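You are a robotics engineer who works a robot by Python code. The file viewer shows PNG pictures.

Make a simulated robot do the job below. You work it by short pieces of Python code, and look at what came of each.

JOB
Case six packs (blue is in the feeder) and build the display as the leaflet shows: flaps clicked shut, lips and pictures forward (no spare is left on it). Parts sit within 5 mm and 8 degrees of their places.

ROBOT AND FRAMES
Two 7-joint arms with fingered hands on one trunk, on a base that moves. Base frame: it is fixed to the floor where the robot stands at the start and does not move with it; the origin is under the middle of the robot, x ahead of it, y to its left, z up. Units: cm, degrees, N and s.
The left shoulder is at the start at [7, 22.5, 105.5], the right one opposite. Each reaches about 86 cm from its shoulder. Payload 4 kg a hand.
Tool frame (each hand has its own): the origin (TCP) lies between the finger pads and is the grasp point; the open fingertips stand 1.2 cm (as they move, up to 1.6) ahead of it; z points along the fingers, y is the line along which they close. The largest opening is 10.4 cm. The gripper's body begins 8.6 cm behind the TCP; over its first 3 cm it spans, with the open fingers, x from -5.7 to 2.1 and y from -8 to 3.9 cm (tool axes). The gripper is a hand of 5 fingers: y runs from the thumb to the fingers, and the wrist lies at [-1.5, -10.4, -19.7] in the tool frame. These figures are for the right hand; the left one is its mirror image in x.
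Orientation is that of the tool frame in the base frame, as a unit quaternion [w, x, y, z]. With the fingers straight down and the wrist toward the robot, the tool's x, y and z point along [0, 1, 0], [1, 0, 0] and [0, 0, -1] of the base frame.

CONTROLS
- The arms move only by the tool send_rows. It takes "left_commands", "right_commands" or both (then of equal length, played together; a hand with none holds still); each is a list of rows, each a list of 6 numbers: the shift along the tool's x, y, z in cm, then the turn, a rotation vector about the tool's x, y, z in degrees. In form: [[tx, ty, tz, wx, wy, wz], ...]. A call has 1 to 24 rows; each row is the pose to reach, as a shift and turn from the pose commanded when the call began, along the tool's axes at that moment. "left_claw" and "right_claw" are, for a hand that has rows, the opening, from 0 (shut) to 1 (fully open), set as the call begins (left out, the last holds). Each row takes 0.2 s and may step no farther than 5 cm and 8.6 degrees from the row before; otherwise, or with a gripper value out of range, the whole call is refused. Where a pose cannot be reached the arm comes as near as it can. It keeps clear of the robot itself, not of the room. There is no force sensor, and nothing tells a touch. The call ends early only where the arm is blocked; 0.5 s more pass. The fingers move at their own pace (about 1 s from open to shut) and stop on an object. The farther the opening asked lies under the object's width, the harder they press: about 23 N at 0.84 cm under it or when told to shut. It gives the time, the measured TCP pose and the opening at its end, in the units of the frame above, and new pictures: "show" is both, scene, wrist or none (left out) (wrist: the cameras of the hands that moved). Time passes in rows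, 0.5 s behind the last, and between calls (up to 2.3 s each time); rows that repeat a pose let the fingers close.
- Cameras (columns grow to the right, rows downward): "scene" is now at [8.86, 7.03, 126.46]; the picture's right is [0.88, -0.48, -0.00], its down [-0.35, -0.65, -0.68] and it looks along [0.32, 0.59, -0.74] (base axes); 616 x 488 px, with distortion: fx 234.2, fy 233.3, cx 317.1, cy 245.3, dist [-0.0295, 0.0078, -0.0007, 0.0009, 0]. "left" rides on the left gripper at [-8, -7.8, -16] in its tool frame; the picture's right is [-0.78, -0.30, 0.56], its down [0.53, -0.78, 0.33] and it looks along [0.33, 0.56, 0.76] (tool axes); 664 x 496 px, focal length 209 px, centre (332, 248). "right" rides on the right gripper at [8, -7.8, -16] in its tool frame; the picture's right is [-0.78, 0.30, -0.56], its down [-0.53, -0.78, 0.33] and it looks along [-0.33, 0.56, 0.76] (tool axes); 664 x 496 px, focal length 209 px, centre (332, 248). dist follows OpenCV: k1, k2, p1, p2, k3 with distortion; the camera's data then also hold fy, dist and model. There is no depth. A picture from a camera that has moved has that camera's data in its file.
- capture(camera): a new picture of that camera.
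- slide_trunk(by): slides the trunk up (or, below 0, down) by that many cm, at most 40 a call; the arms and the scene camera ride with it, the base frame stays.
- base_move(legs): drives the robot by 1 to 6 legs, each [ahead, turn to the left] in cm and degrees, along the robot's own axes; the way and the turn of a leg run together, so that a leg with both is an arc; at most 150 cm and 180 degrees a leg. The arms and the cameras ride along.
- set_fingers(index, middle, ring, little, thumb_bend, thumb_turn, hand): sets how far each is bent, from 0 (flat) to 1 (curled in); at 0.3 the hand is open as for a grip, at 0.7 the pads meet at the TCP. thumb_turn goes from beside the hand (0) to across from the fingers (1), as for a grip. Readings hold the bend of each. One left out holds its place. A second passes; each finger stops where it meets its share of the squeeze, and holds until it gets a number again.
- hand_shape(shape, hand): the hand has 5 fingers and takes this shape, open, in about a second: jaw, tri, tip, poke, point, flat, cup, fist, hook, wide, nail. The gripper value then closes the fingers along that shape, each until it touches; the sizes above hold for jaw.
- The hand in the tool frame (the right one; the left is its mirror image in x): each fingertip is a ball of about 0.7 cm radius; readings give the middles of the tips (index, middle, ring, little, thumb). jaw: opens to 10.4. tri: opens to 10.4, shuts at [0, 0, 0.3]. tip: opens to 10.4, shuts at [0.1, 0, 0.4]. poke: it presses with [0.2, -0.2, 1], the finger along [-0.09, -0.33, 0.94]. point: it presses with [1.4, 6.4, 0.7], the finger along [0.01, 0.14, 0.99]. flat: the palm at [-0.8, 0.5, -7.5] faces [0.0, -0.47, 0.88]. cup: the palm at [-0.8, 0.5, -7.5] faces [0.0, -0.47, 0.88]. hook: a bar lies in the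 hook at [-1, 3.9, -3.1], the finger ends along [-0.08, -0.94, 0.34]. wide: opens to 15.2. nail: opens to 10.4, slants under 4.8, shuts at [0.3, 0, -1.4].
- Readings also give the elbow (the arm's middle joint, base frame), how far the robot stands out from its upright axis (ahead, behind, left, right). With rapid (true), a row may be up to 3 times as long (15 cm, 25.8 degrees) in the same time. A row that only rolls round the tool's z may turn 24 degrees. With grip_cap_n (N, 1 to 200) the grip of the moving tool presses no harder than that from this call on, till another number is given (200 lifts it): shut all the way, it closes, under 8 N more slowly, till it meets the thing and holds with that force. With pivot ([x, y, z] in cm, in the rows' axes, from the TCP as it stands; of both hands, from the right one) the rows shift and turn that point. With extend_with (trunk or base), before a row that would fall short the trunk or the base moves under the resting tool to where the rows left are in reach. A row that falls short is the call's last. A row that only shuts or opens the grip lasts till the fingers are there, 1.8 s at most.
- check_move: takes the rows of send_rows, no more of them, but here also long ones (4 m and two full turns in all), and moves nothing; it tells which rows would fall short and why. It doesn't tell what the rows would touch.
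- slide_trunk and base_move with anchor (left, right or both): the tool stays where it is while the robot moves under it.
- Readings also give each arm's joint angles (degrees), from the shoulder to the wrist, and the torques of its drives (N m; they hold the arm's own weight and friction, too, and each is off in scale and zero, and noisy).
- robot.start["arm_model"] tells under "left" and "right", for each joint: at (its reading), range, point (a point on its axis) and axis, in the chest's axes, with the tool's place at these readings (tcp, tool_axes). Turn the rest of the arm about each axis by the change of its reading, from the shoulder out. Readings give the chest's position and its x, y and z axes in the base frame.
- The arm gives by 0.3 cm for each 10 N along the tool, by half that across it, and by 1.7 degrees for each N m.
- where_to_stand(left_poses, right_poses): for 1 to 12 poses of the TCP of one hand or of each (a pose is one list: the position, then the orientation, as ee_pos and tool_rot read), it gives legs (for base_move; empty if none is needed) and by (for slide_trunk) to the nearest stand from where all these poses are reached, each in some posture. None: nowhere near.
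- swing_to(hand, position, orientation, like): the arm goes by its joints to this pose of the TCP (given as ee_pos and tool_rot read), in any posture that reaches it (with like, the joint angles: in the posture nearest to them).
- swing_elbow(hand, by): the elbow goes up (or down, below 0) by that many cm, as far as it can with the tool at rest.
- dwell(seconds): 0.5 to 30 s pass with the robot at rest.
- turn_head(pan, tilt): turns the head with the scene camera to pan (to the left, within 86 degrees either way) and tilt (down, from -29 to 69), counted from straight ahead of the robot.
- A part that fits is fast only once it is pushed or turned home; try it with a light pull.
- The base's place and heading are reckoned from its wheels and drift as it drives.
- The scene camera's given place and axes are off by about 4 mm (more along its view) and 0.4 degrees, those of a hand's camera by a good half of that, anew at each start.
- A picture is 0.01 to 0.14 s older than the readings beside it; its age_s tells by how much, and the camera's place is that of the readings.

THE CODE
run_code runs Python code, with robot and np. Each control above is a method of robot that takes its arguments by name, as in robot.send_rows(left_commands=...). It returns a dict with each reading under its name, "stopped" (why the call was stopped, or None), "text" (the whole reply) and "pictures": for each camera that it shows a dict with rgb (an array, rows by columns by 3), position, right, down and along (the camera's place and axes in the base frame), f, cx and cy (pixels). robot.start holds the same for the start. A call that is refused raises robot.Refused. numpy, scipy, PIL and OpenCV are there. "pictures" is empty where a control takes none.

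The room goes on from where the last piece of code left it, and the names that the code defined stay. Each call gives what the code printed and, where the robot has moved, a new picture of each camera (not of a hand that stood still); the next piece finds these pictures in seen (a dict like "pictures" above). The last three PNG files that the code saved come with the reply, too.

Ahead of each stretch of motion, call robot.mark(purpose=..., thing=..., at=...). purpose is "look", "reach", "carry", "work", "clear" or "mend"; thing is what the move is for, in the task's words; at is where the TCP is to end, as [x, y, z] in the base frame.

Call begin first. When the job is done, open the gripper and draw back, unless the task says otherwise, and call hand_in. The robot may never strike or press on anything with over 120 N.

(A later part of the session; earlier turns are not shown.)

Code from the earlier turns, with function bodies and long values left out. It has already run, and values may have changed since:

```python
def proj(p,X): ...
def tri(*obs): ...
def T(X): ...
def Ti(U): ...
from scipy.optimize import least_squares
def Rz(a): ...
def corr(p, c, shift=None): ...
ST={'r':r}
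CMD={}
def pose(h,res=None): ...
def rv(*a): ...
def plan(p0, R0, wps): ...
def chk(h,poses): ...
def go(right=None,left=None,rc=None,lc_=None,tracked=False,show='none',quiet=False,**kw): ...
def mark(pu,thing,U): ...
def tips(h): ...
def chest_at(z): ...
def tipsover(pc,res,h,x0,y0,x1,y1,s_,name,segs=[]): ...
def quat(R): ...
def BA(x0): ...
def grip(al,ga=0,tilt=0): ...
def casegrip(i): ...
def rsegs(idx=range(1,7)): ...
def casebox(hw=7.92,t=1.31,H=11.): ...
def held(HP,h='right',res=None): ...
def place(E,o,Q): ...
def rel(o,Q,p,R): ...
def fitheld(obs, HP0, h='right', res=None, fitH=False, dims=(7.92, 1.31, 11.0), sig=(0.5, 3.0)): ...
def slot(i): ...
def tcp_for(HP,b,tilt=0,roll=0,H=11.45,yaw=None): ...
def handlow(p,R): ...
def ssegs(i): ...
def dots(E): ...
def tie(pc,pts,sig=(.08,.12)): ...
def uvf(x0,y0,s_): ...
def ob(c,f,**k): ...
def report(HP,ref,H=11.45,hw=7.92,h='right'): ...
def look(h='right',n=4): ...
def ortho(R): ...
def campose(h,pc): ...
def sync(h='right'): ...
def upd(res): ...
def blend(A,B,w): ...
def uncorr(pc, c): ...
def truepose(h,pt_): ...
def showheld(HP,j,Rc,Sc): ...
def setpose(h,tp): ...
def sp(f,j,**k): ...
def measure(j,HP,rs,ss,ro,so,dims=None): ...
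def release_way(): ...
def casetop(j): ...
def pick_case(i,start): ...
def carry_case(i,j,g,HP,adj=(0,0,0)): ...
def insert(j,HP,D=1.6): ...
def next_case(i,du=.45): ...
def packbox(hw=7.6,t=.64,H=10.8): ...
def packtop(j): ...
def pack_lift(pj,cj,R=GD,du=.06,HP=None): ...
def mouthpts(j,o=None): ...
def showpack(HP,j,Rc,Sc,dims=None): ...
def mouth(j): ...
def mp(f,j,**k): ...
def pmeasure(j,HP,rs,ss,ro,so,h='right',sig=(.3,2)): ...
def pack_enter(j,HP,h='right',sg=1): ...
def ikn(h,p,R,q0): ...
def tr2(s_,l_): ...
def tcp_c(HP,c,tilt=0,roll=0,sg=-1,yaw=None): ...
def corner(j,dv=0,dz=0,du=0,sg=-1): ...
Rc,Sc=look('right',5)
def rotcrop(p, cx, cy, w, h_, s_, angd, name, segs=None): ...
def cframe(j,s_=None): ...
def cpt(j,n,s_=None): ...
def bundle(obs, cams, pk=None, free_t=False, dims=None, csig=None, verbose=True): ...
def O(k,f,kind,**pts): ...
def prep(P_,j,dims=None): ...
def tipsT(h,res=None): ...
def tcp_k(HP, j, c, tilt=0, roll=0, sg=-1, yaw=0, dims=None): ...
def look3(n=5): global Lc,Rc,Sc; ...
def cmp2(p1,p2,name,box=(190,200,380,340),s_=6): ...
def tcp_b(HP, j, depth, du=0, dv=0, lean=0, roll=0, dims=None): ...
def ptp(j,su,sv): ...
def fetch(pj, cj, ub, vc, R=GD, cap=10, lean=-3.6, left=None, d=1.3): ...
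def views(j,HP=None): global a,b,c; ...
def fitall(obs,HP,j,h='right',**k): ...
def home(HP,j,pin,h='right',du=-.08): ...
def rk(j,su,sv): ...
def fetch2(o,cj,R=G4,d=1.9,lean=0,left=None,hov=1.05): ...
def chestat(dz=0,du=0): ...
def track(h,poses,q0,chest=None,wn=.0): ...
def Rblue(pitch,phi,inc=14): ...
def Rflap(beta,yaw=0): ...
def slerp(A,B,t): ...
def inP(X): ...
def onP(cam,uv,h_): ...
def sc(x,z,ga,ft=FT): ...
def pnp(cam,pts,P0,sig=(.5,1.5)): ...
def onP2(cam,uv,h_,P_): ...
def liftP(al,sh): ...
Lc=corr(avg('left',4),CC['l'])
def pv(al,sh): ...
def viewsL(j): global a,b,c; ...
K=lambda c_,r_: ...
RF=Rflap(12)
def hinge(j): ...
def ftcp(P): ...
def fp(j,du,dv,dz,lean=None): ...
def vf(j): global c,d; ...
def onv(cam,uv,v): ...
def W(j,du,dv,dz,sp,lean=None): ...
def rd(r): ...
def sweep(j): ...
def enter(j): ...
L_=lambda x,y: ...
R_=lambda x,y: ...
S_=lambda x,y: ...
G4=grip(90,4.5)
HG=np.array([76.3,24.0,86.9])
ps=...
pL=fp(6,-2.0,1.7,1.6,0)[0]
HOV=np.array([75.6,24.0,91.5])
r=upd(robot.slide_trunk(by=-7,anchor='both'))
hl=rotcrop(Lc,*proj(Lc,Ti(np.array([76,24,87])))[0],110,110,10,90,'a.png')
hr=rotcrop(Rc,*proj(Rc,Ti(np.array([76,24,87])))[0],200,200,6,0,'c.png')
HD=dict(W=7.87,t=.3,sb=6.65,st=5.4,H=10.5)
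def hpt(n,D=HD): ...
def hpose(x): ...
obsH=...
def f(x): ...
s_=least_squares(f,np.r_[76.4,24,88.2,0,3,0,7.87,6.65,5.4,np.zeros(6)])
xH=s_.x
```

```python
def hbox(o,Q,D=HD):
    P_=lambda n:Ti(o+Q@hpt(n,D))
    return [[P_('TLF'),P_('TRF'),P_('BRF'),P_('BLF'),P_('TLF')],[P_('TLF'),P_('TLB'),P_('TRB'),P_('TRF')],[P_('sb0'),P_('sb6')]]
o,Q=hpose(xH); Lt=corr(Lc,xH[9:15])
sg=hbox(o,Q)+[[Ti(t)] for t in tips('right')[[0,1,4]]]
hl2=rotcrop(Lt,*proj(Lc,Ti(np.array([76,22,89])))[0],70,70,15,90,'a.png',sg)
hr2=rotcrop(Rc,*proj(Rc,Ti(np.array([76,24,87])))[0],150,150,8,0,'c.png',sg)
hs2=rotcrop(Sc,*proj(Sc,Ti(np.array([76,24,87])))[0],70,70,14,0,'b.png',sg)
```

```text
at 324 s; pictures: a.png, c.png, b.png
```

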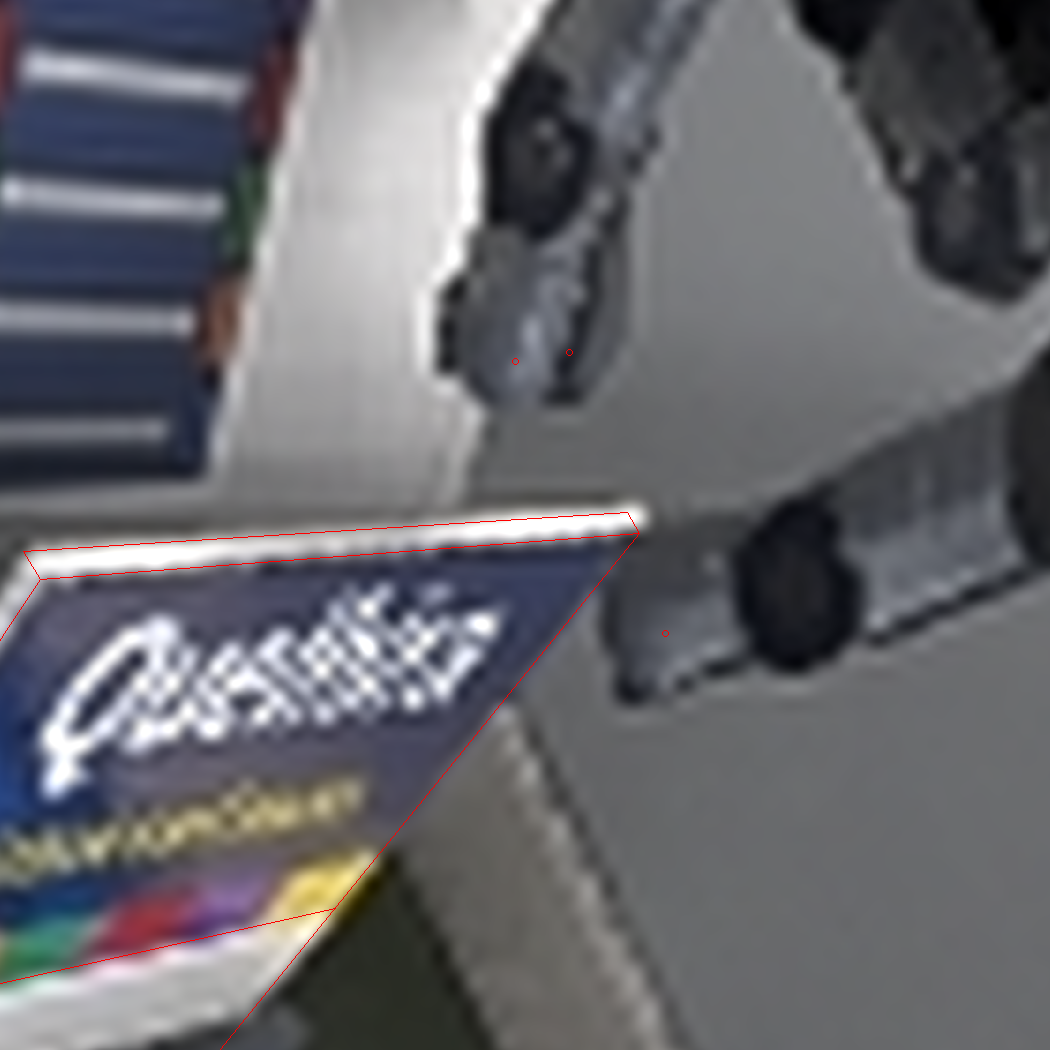

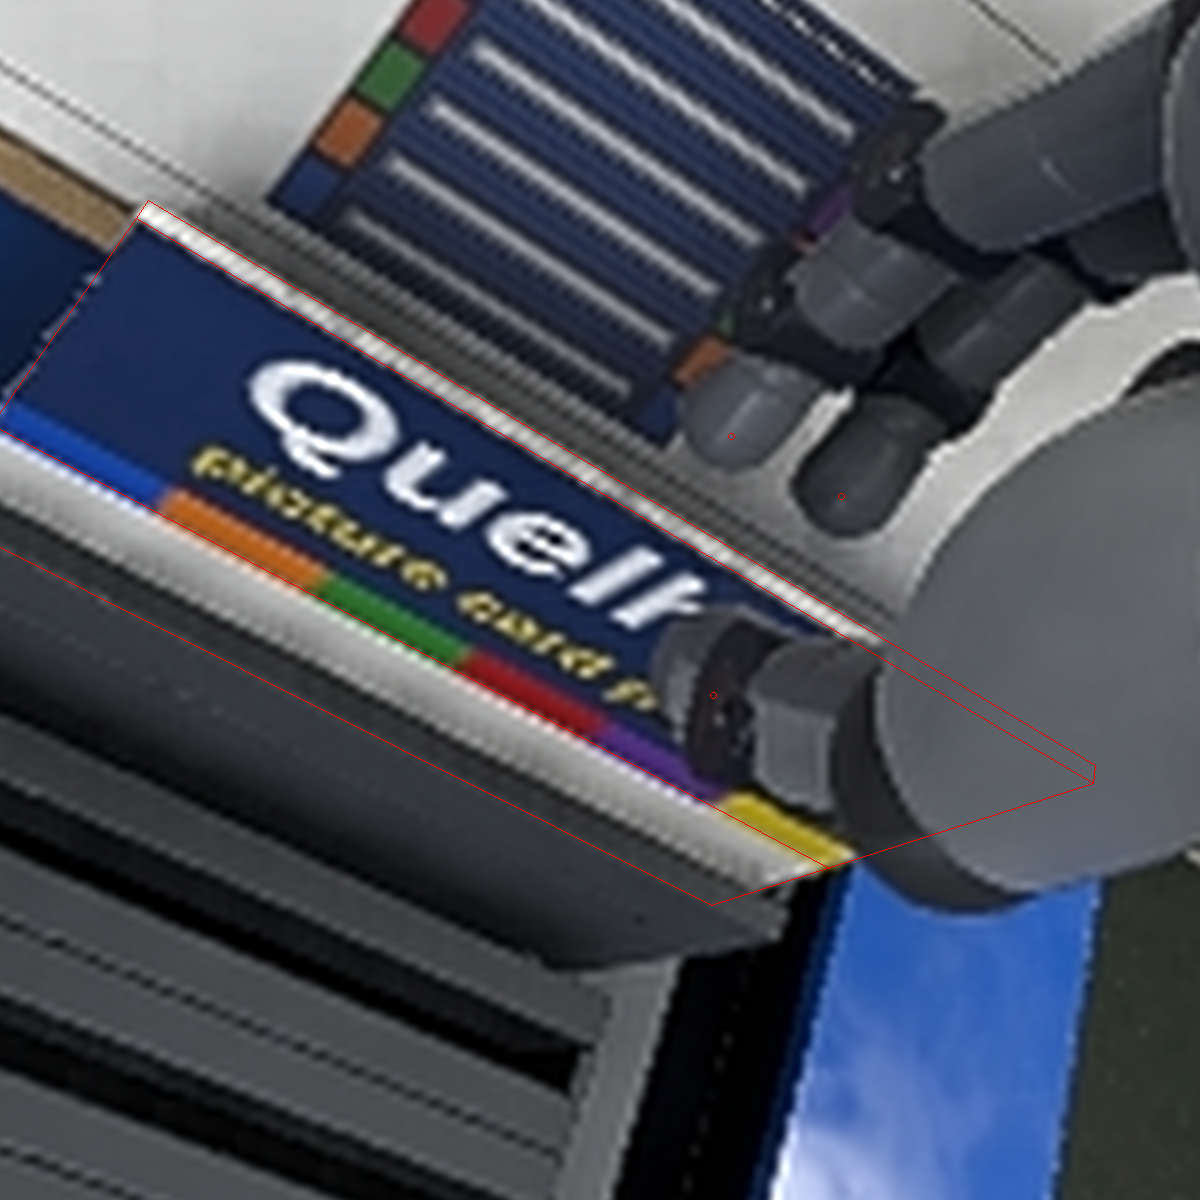

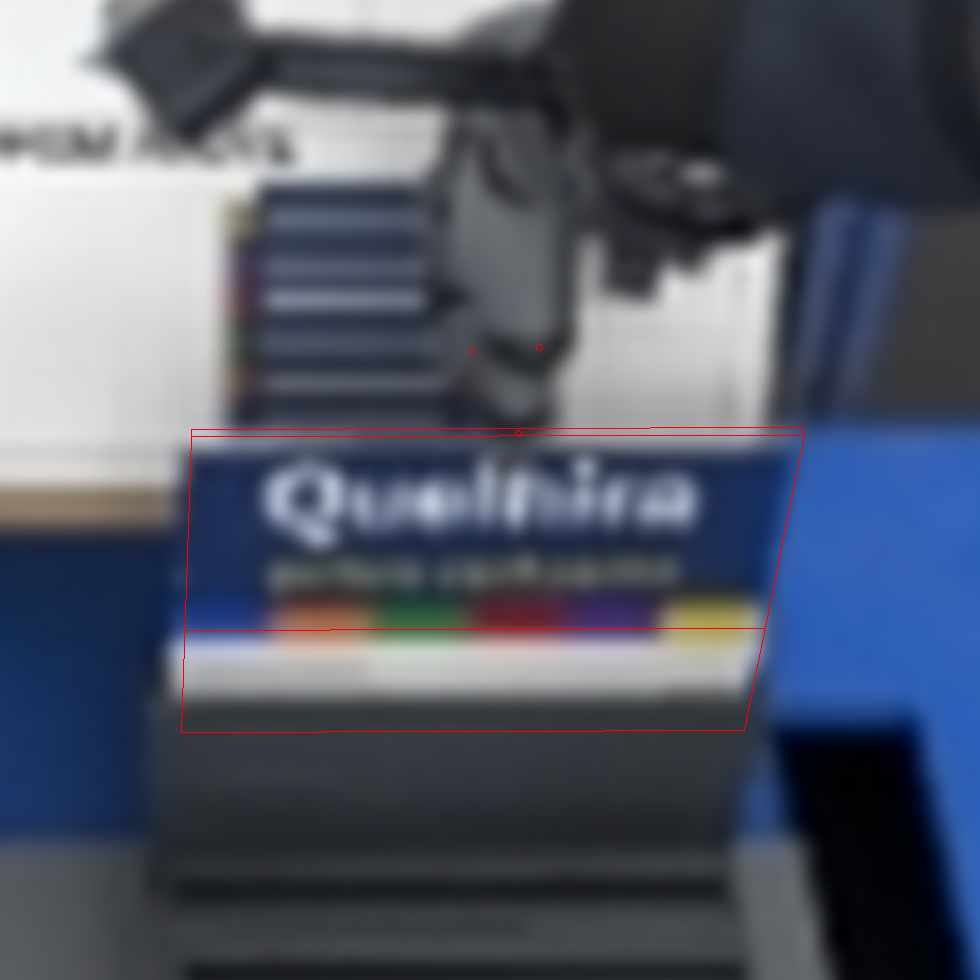

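```python
CMD['right']=(pose('right')[0],G4)
mark('reach','header',(75.9,23.85,86.8))
r=go(right=[((76.25,23.85,89.8),G4,1.0),((76.25,23.85,88.1),G4,.7)],tracked=True)
print(np.round(r['right_joint torques'],1),r['right_fingertips'],np.round(r['right_joint angles']))
look3(5); Lt=corr(Lc,xH[9:15]); sg=[[Ti(t)] for t in tips('right')[[0,1,4]]]+hbox(o,Q)[:1]
hl2=rotcrop(Lt,*proj(Lc,Ti(np.array([76,22,89])))[0],70,70,15,90,'a.png',sg)
hr2=rotcrop(Rc,*proj(Rc,Ti(np.array([76,24,87])))[0],150,150,8,0,'c.png',sg)
```

```text
right t 325.7 at [76.24 24.04 88.15] err [-0.01  0.19  0.05] rot err [-0.05  0.11 -0.21] gap 1.33
[19.6  0.7  3.8 -3.5 -0.4  0.7  0.1] [[0.86, 1.33, 0.39], [-0.85, 1.46, 0.44], [-2.47, -0.69, -5.57], [-3.62, -0.88, -6.17], [-0.04, -1.64, 0.31]] [  87.    7. -130.   46.   76.  -30.   63.]
at 326 s; pictures: scene, right, a.png, c.png
```

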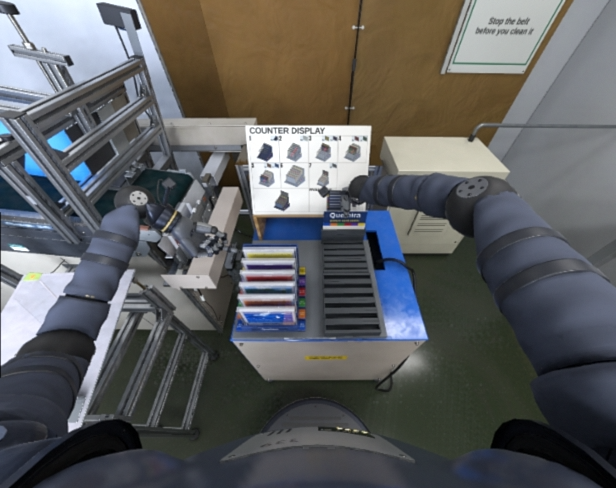

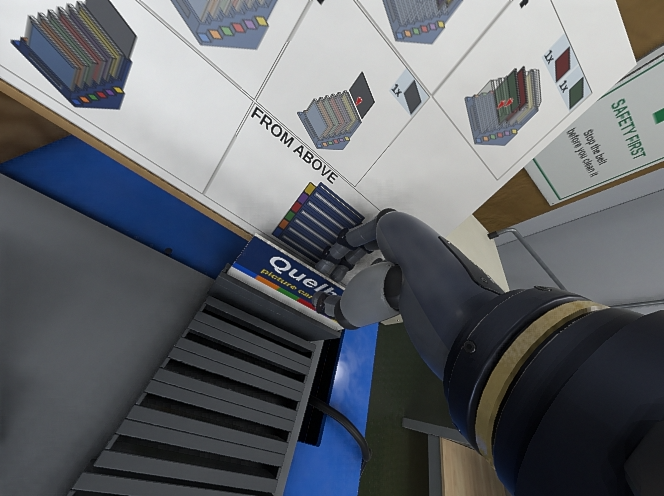

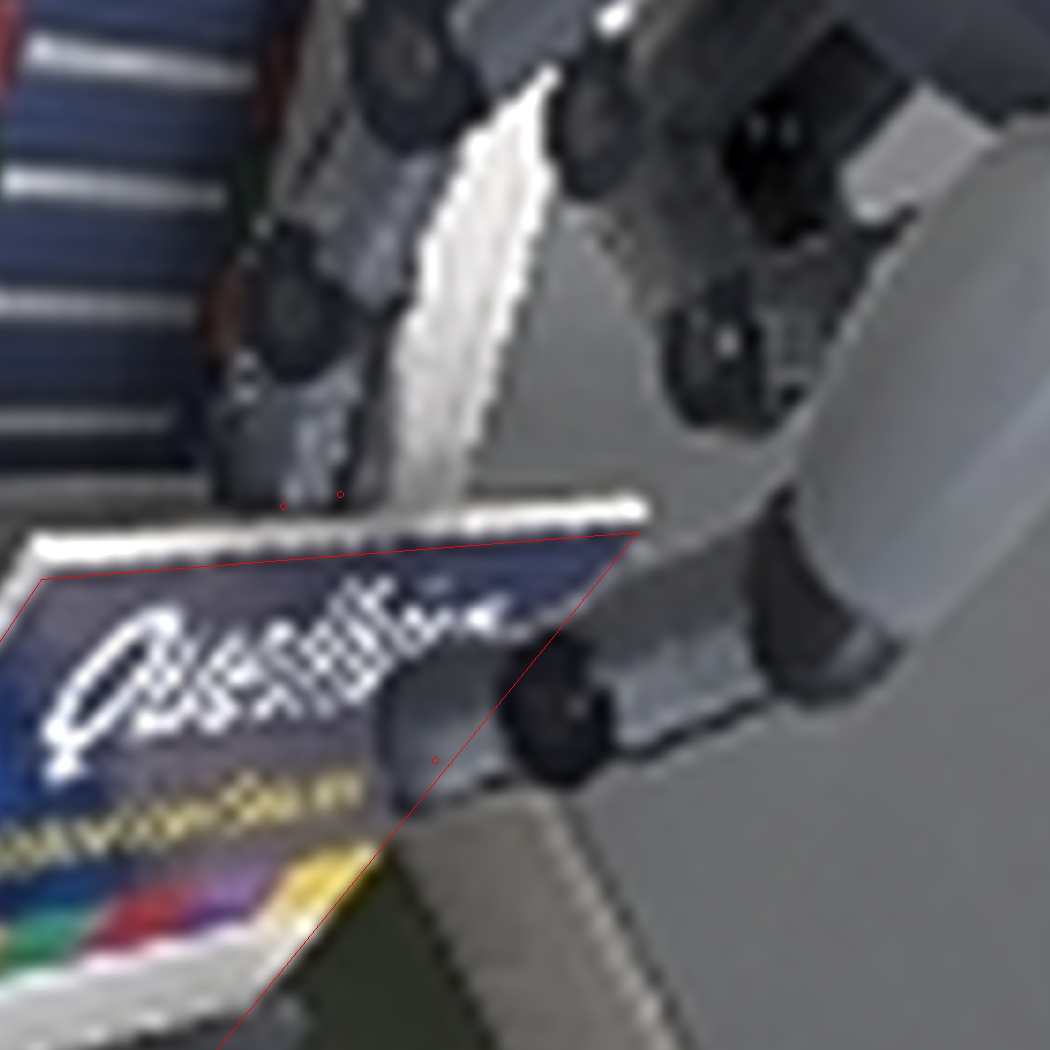

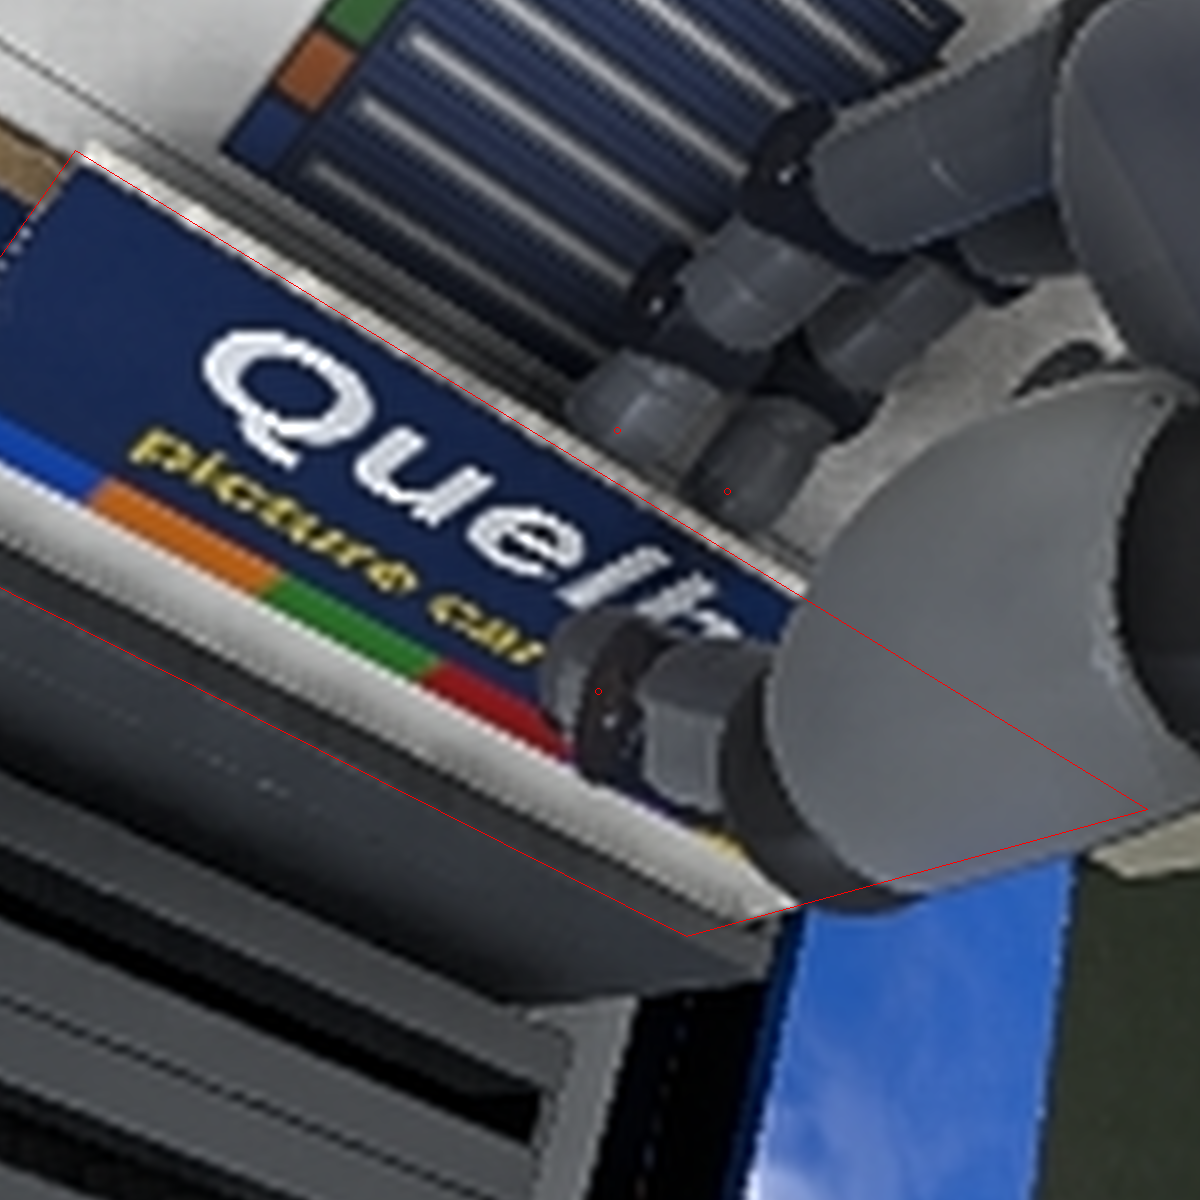

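```python
r=go(right=[((75.9,23.8,86.75),G4,.5)],tracked=True)
r=go(right=[((75.9,23.8,86.75),G4,1)],rc=0,tracked=True,grip_cap_n=9)
print(np.round(r['right_joint torques'],1),r['right_fingertips'],r['right_bend'])
look3(5); Lt=corr(Lc,xH[9:15]); sg=[[Ti(t)] for t in tips('right')[[0,1,4]]]
hl2=rotcrop(Lt,*proj(Lc,Ti(np.array([76,24,86])))[0],80,80,13,90,'a.png',sg)
hr2=rotcrop(Rc,*proj(Rc,Ti(np.array([76,25,85])))[0],170,170,7,0,'c.png',sg)
```

```text
right t 326.7 at [75.94 23.8  86.96] err [ 0.04 -0.    0.21] rot err [ 0.02  0.02 -0.31] gap 1.34
right t 328.0 at [75.94 23.71 86.78] err [ 0.04 -0.09  0.03] rot err [ 0.21  0.14 -0.3 ] gap 0.0
[19.6 -0.   4.3 -2.8 -0.4  0.6  0.1] [[0.92, 0.61, 0.51], [-0.74, 0.71, 0.39], [-2.49, -0.7, -5.8], [-3.79, -0.82, -6.37], [0.01, -0.7, 0.34]] [0.68, 0.7, 0.97, 0.98, 0.7, 1.0]
at 328 s; pictures: scene, right, a.png, c.png
```

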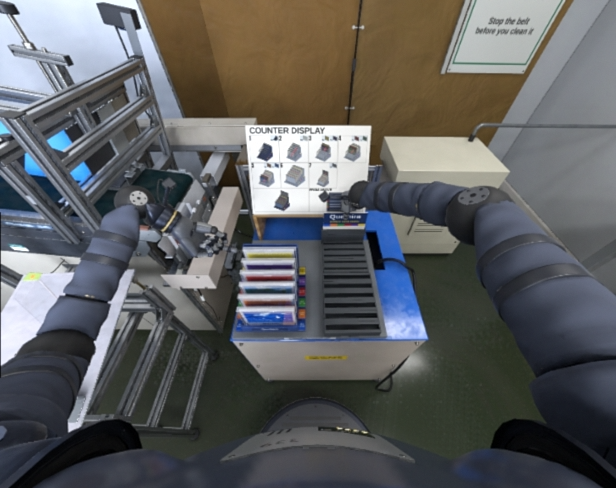

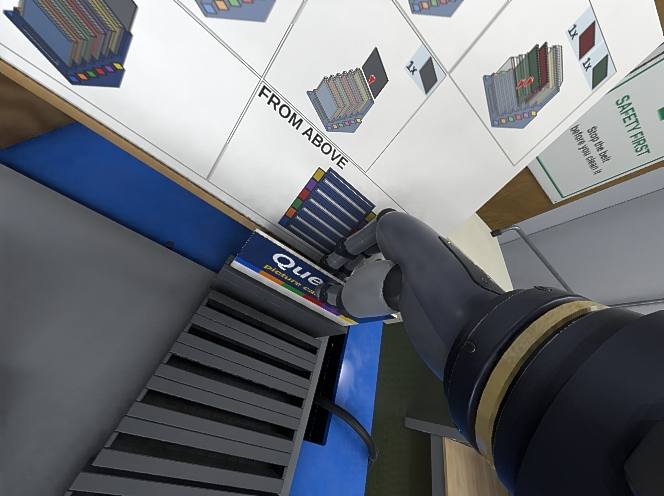

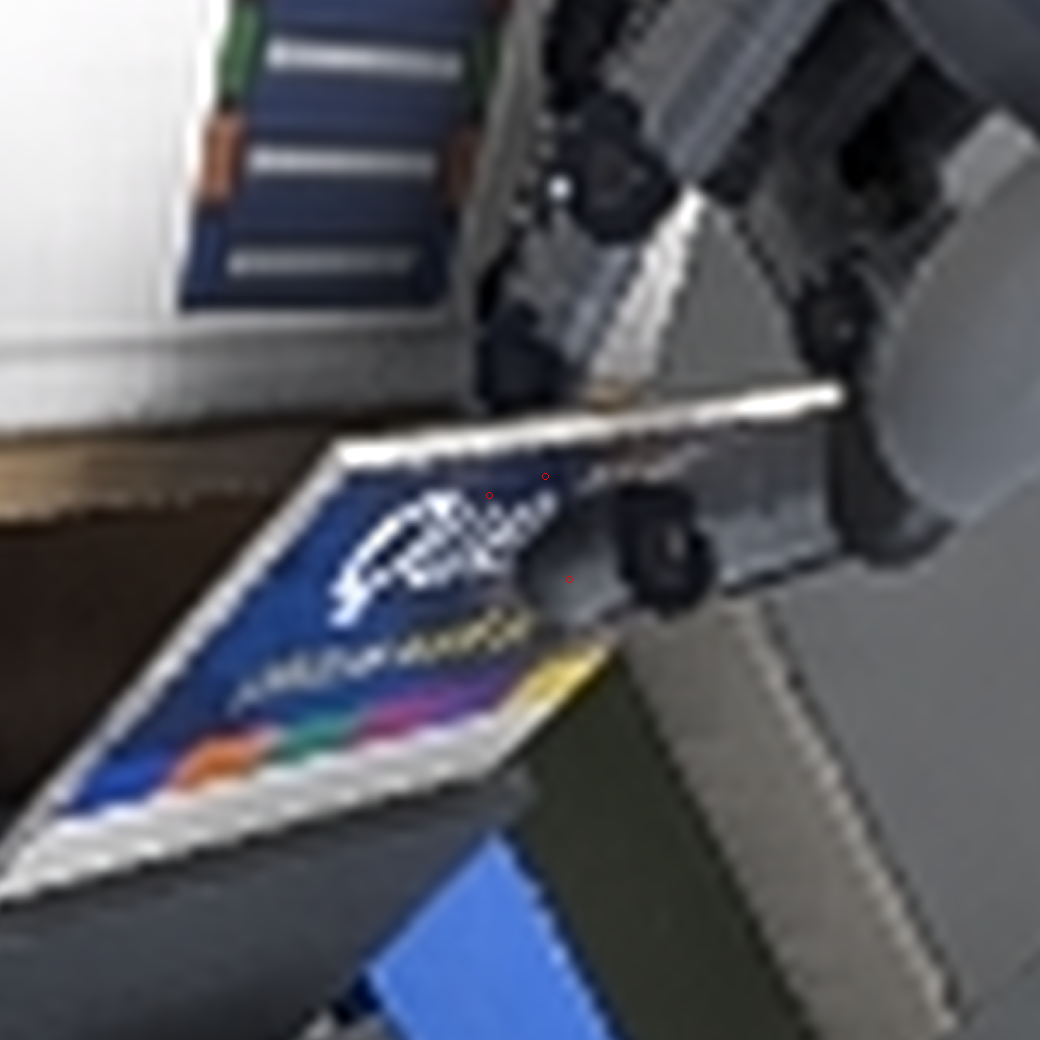

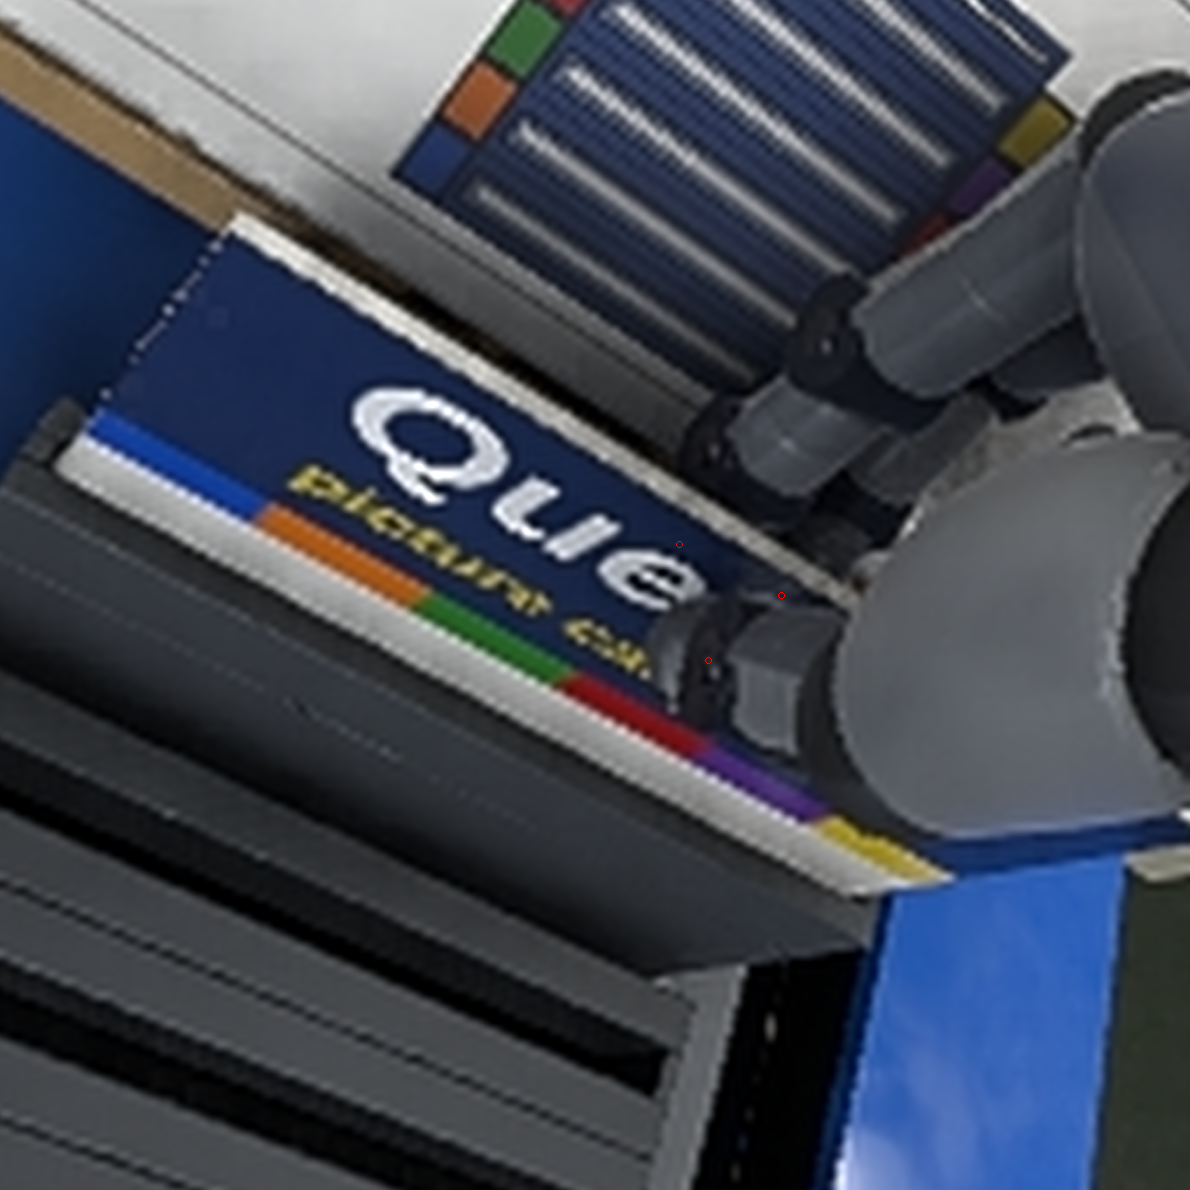

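```python
mark('carry','header',(60.05,49.2,96))
r=go(right=[((75.9,23.8,87.75),G4,.5),((75.9,23.8,91.0),G4,1.1),((75.0,24.3,92.5),G4,1.5)],tracked=True)
print(np.round(r['right_joint torques'],1),r['right_fingertips'],r['right_bend'])
look3(4); Lt=corr(Lc,xH[9:15]); sg=[[Ti(t)] for t in tips('right')[[0,1,4]]]
hl2=rotcrop(Lt,*proj(Lc,Ti(np.array([75,24,88])))[0],90,90,12,90,'a.png',sg)
hr2=rotcrop(Rc,*proj(Rc,Ti(np.array([75,25,90])))[0],170,170,7,0,'c.png',sg)
hs2=rotcrop(Sc,*proj(Sc,Ti(np.array([75,24,88])))[0],70,70,14,0,'b.png',sg)
```

```text
right t 330.0 at [75.13 24.37 92.45] err [ 0.13  0.07 -0.05] rot err [ 0.02  0.02 -0.47] gap 0.0
[19.3  0.   5.7 -2.1 -0.4  0.6  0. ] [[0.84, 0.59, 0.51], [-0.95, 0.7, 0.4], [-2.48, -0.48, -6.44], [-3.65, -0.62, -7.02], [-0.13, -0.73, 0.29]] [0.69, 0.7, 1.0, 1.0, 0.7, 1.0]
at 330 s; pictures: scene, right, a.png, c.png, b.png
```

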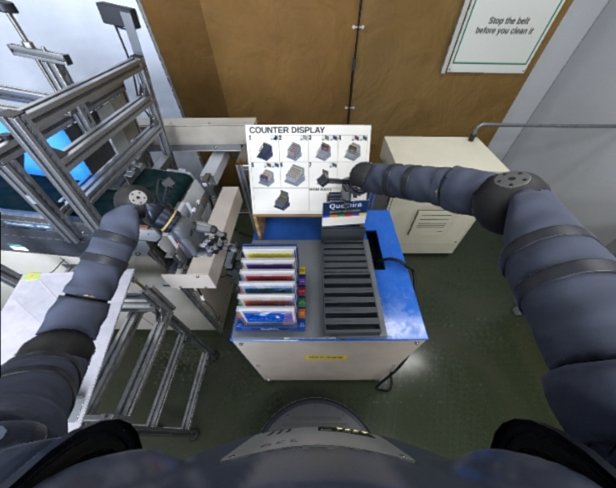

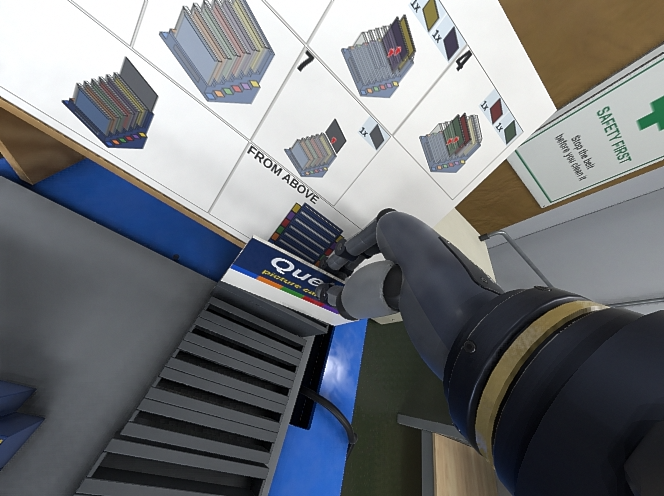

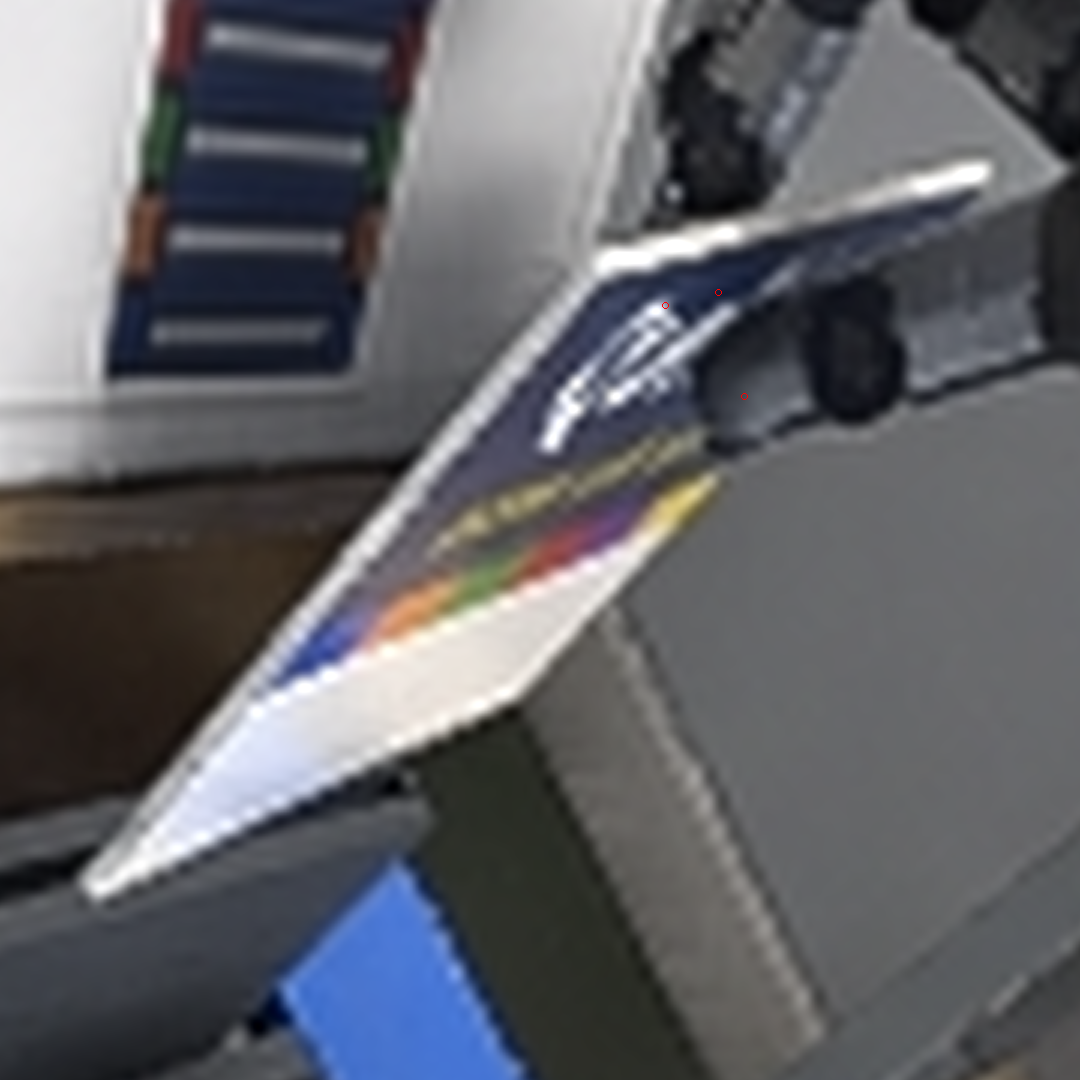

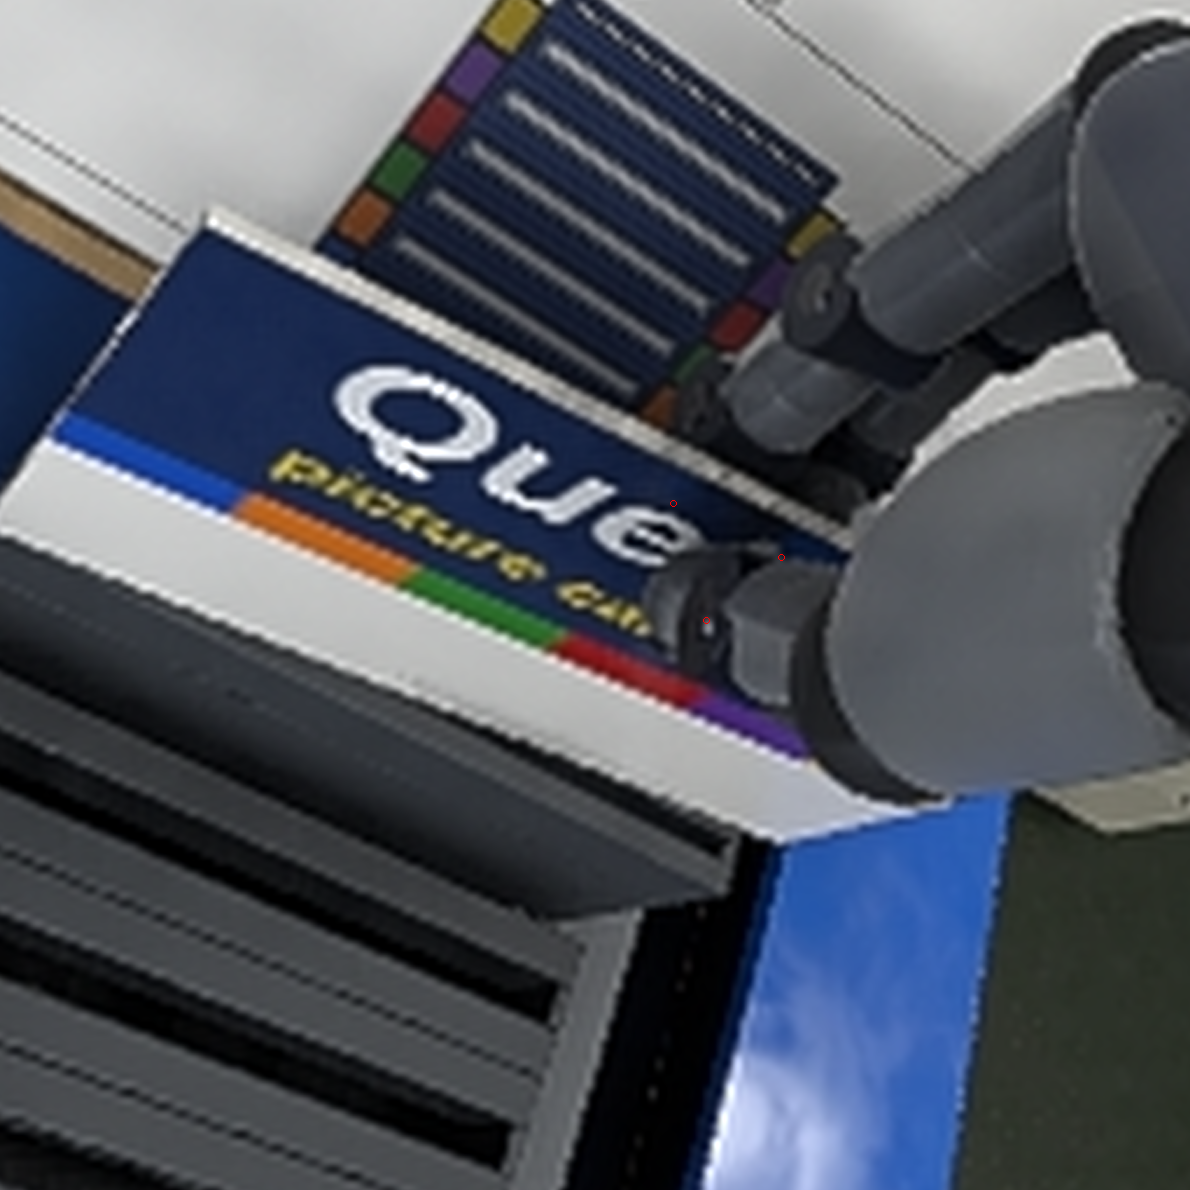

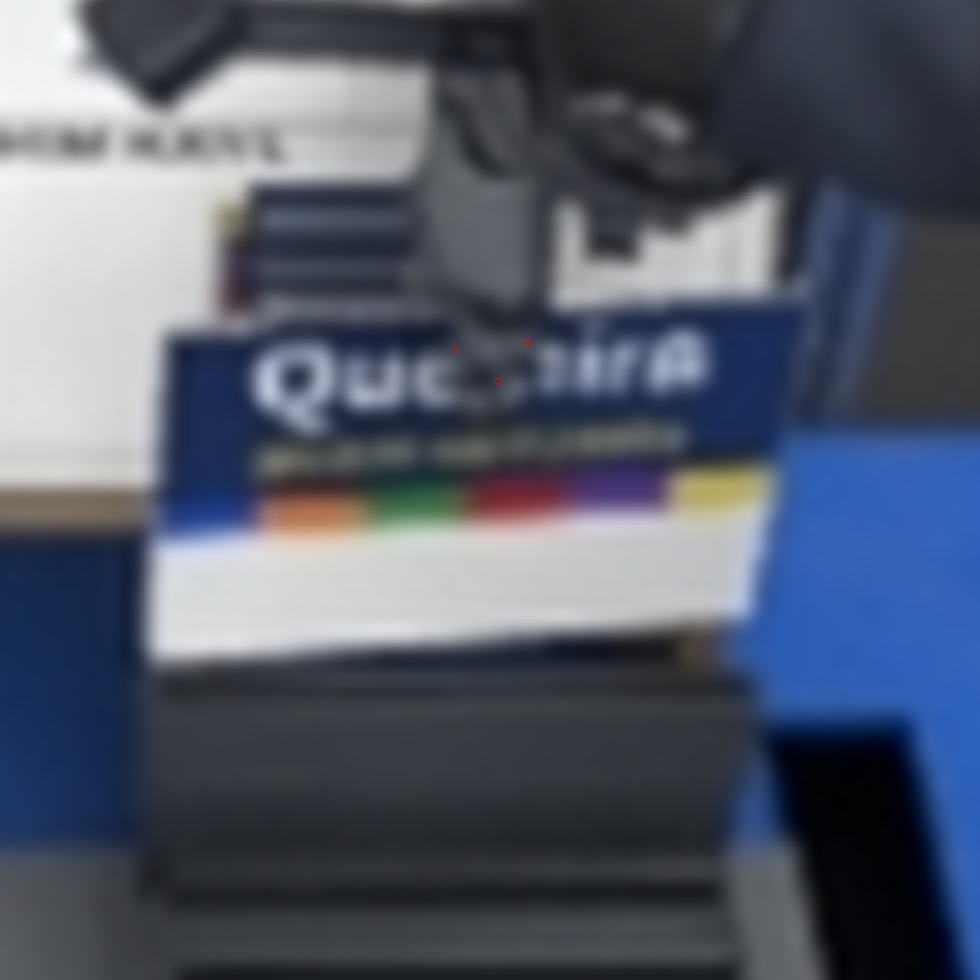

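```python
def fitH(obs,x0,free=False,cs={'L':(.25,.25),'S':(.4,.3)},cams=None):
    cams=cams or {'R':Rc,'L':Lc,'S':Sc}; ks=[k for k in ('L','S') if any(o_[0]==k for o_ in obs)]
    def un(x):
        D=dict(HD); 
        if free: D.update(H=x[6],W=x[7],sb=x[8],st=x[9])
        C=dict(cams); 
        for i,k in enumerate(ks): C[k]=corr(cams[k],x[10+6*i:16+6*i])
        return D,C
    def f(x):
        D,C=un(x); o,Q=hpose(x)
        e=[(proj(C[k],Ti(o+Q@hpt(n,D)))[0]-uv)/.4 for k,n,uv in obs]
        pr=[(x[6]-HD['H'])/2,(x[7]-HD['W'])/.08,(x[8]-HD['sb'])/.1,(x[9]-HD['st'])/.1]
        for i,k in enumerate(ks): pr+=list(x[10+6*i:13+6*i]/cs[k][0])+list(x[13+6*i:16+6*i]/cs[k][1])
        return np.r_[np.ravel(e),pr]
    s_=least_squares(f,np.r_[x0,HD['H'],HD['W'],HD['sb'],HD['st'],np.zeros(6*len(ks))]); D,C=un(s_.x)
    print('x',s_.x[:6],'D',{k:round(float(v),2) for k,v in D.items()},'cam',s_.x[10:]); print({(k,n):tuple(np.round(s_.fun[2*i:2*i+2]*.4,1)) for i,(k,n,_) in enumerate(obs) if np.abs(s_.fun[2*i:2*i+2]*.4).max()>.6})
    return s_.x[:6],D,C
OB=lambda k,m,**p:[(k,n,m(*v)) for n,v in p.items()]
ob=OB('R',hr2,TLF=(203,228),TLB=(210,210),sb0=(48,437),sb1=(230,515),sb2=(400,587),sb3=(548,652),sb4=(685,707),sb5=(803,760),st0=(62,415),st1=(243,492),st2=(413,566),st3=(565,632),st4=(700,690),BRF=(778,843))
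ob+=OB('L',hl2,TLF=(605,278),TRF=(988,180),BLF=(100,897),BRF=(520,693),sb0=(250,710),sb6=(660,535))
ob+=OB('S',hs2,TLF=(167,337),TRF=(808,297),BLF=(152,665),BRF=(750,622),sb0=(158,545),sb6=(770,505))
x1,D1,C1=fitH(ob,[75,24,93.8,0,0,0],True)
HD.update(D1); o,Q=hpose(x1); HH=rel(o,Q,*pose('right')); print(HH[0],[ (n,o+Q@hpt(n)) for n in ('BLF','BRF')])
hr3=rotcrop(Rc,*proj(Rc,Ti(np.array([75,25,88])))[0],190,170,6,0,'c.png',hbox(o,Q))
```

```text
x [75.49 24.3  93.74  0.24  0.91  5.5 ] D {'W': 7.99, 't': 0.3, 'sb': 6.75, 'st': 5.91, 'H': 10.83} cam [ 0.33 -0.12  0.19  0.17  0.22  0.11  0.11 -0.1  -0.04  0.16  0.04  0.06]
{('R', 'TLB'): (np.float64(0.4), np.float64(-0.8)), ('R', 'sb2'): (np.float64(-1.1), np.float64(-0.3)), ('R', 'sb3'): (np.float64(-0.9), np.float64(-0.6)), ('R', 'sb4'): (np.float64(-1.1), np.float64(-0.2)), ('R', 'st1'): (np.float64(0.8), np.float64(0.8)), ('R', 'st4'): (np.float64(0.7), np.float64(0.8)), ('R', 'BRF'): (np.float64(0.7), np.float64(-0.6)), ('L', 'TRF'): (np.float64(-0.6), np.float64(-0.6)), ('L', 'sb0'): (np.float64(0.9), np.float64(0.8)), ('L', 'sb6'): (np.float64(0.9), np.float64(1.1))}
[-0.07  0.47 -1.26] [('BLF', array([74.4 , 32.27, 82.95])), ('BRF', array([75.93, 16.37, 82.88]))]
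at 330 s; pictures: c.png
```

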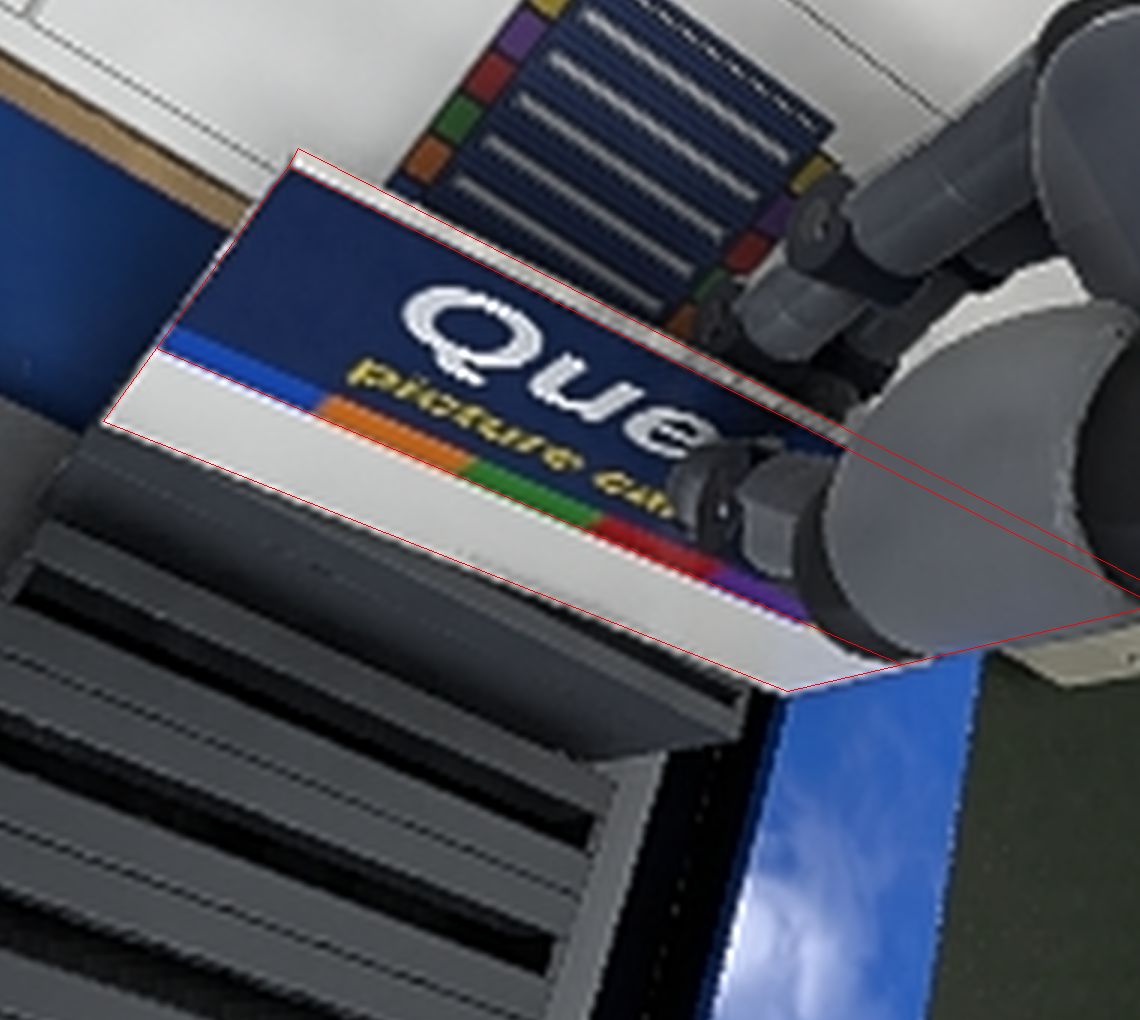

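```python
def tcpH(corner,roll,lean=0,yaw=0,H_=None):
    # corner: mid-thickness point of the header's bottom-left corner
    H_=H_ or HH; Q=Rz(yaw)@rv(0,lean,0)@rv(roll,0,0); o=np.array(corner,float)-Q@[0,HD['W'],-HD['H']]
    R=Q@H_[1].T; return o-R@H_[0],R
ph,Rh=tcpH((60.2,56.9,89.8),-3.5,.9,-.1); print(ph,Rh, (rv(-3.5,0,0)@[0,8,0]))
mark('carry','header',ph-[0,0,3])
r=go(right=[((72,29,97),slerp(G4,Rh,.2),2.5),(ph+[2.5,-3,1.2],Rh,3),(ph+[.6,-.5,.5],Rh,1.5),(ph,Rh,.5)],tracked=True)
print(np.round(r['right_joint torques'],1),r['right_fingertips'],np.round(r['right_joint angles']))
def viewsH():
    global ml,mr,ms
    look3(4)
    ml=rotcrop(Lc,*proj(Lc,Ti(np.array([60,51,92])))[0],150,170,7,180,'a.png')
    mr=rotcrop(Rc,*proj(Rc,Ti(np.array([60,49.5,93])))[0],200,170,6,0,'c.png')
    ms=rotcrop(Sc,*proj(Sc,Ti(np.array([60,49,93])))[0],85,80,12,0,'b.png')
viewsH()
```

```text
[60.01 49.61 99.8 ] [[ 0.1   0.99  0.08]
 [ 0.99 -0.1  -0.07]
 [-0.06  0.08 -0.99]] [ 0.    7.99 -0.49]
right t 333.5 at [60.14 49.61 99.74] err [ 0.13  0.   -0.06] rot err [-0.21  0.13  0.04] gap 0.0
[16.5 -0.   6.   0.6 -0.8  0.2  0.1] [[0.84, 0.59, 0.51], [-0.95, 0.7, 0.4], [-2.48, -0.48, -6.44], [-3.65, -0.62, -7.02], [0.07, -0.65, 0.27]] [ 84. -12. -93.  66.  43. -85.  84.]
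at 333 s; pictures: scene, right, a.png, c.png, b.png
```

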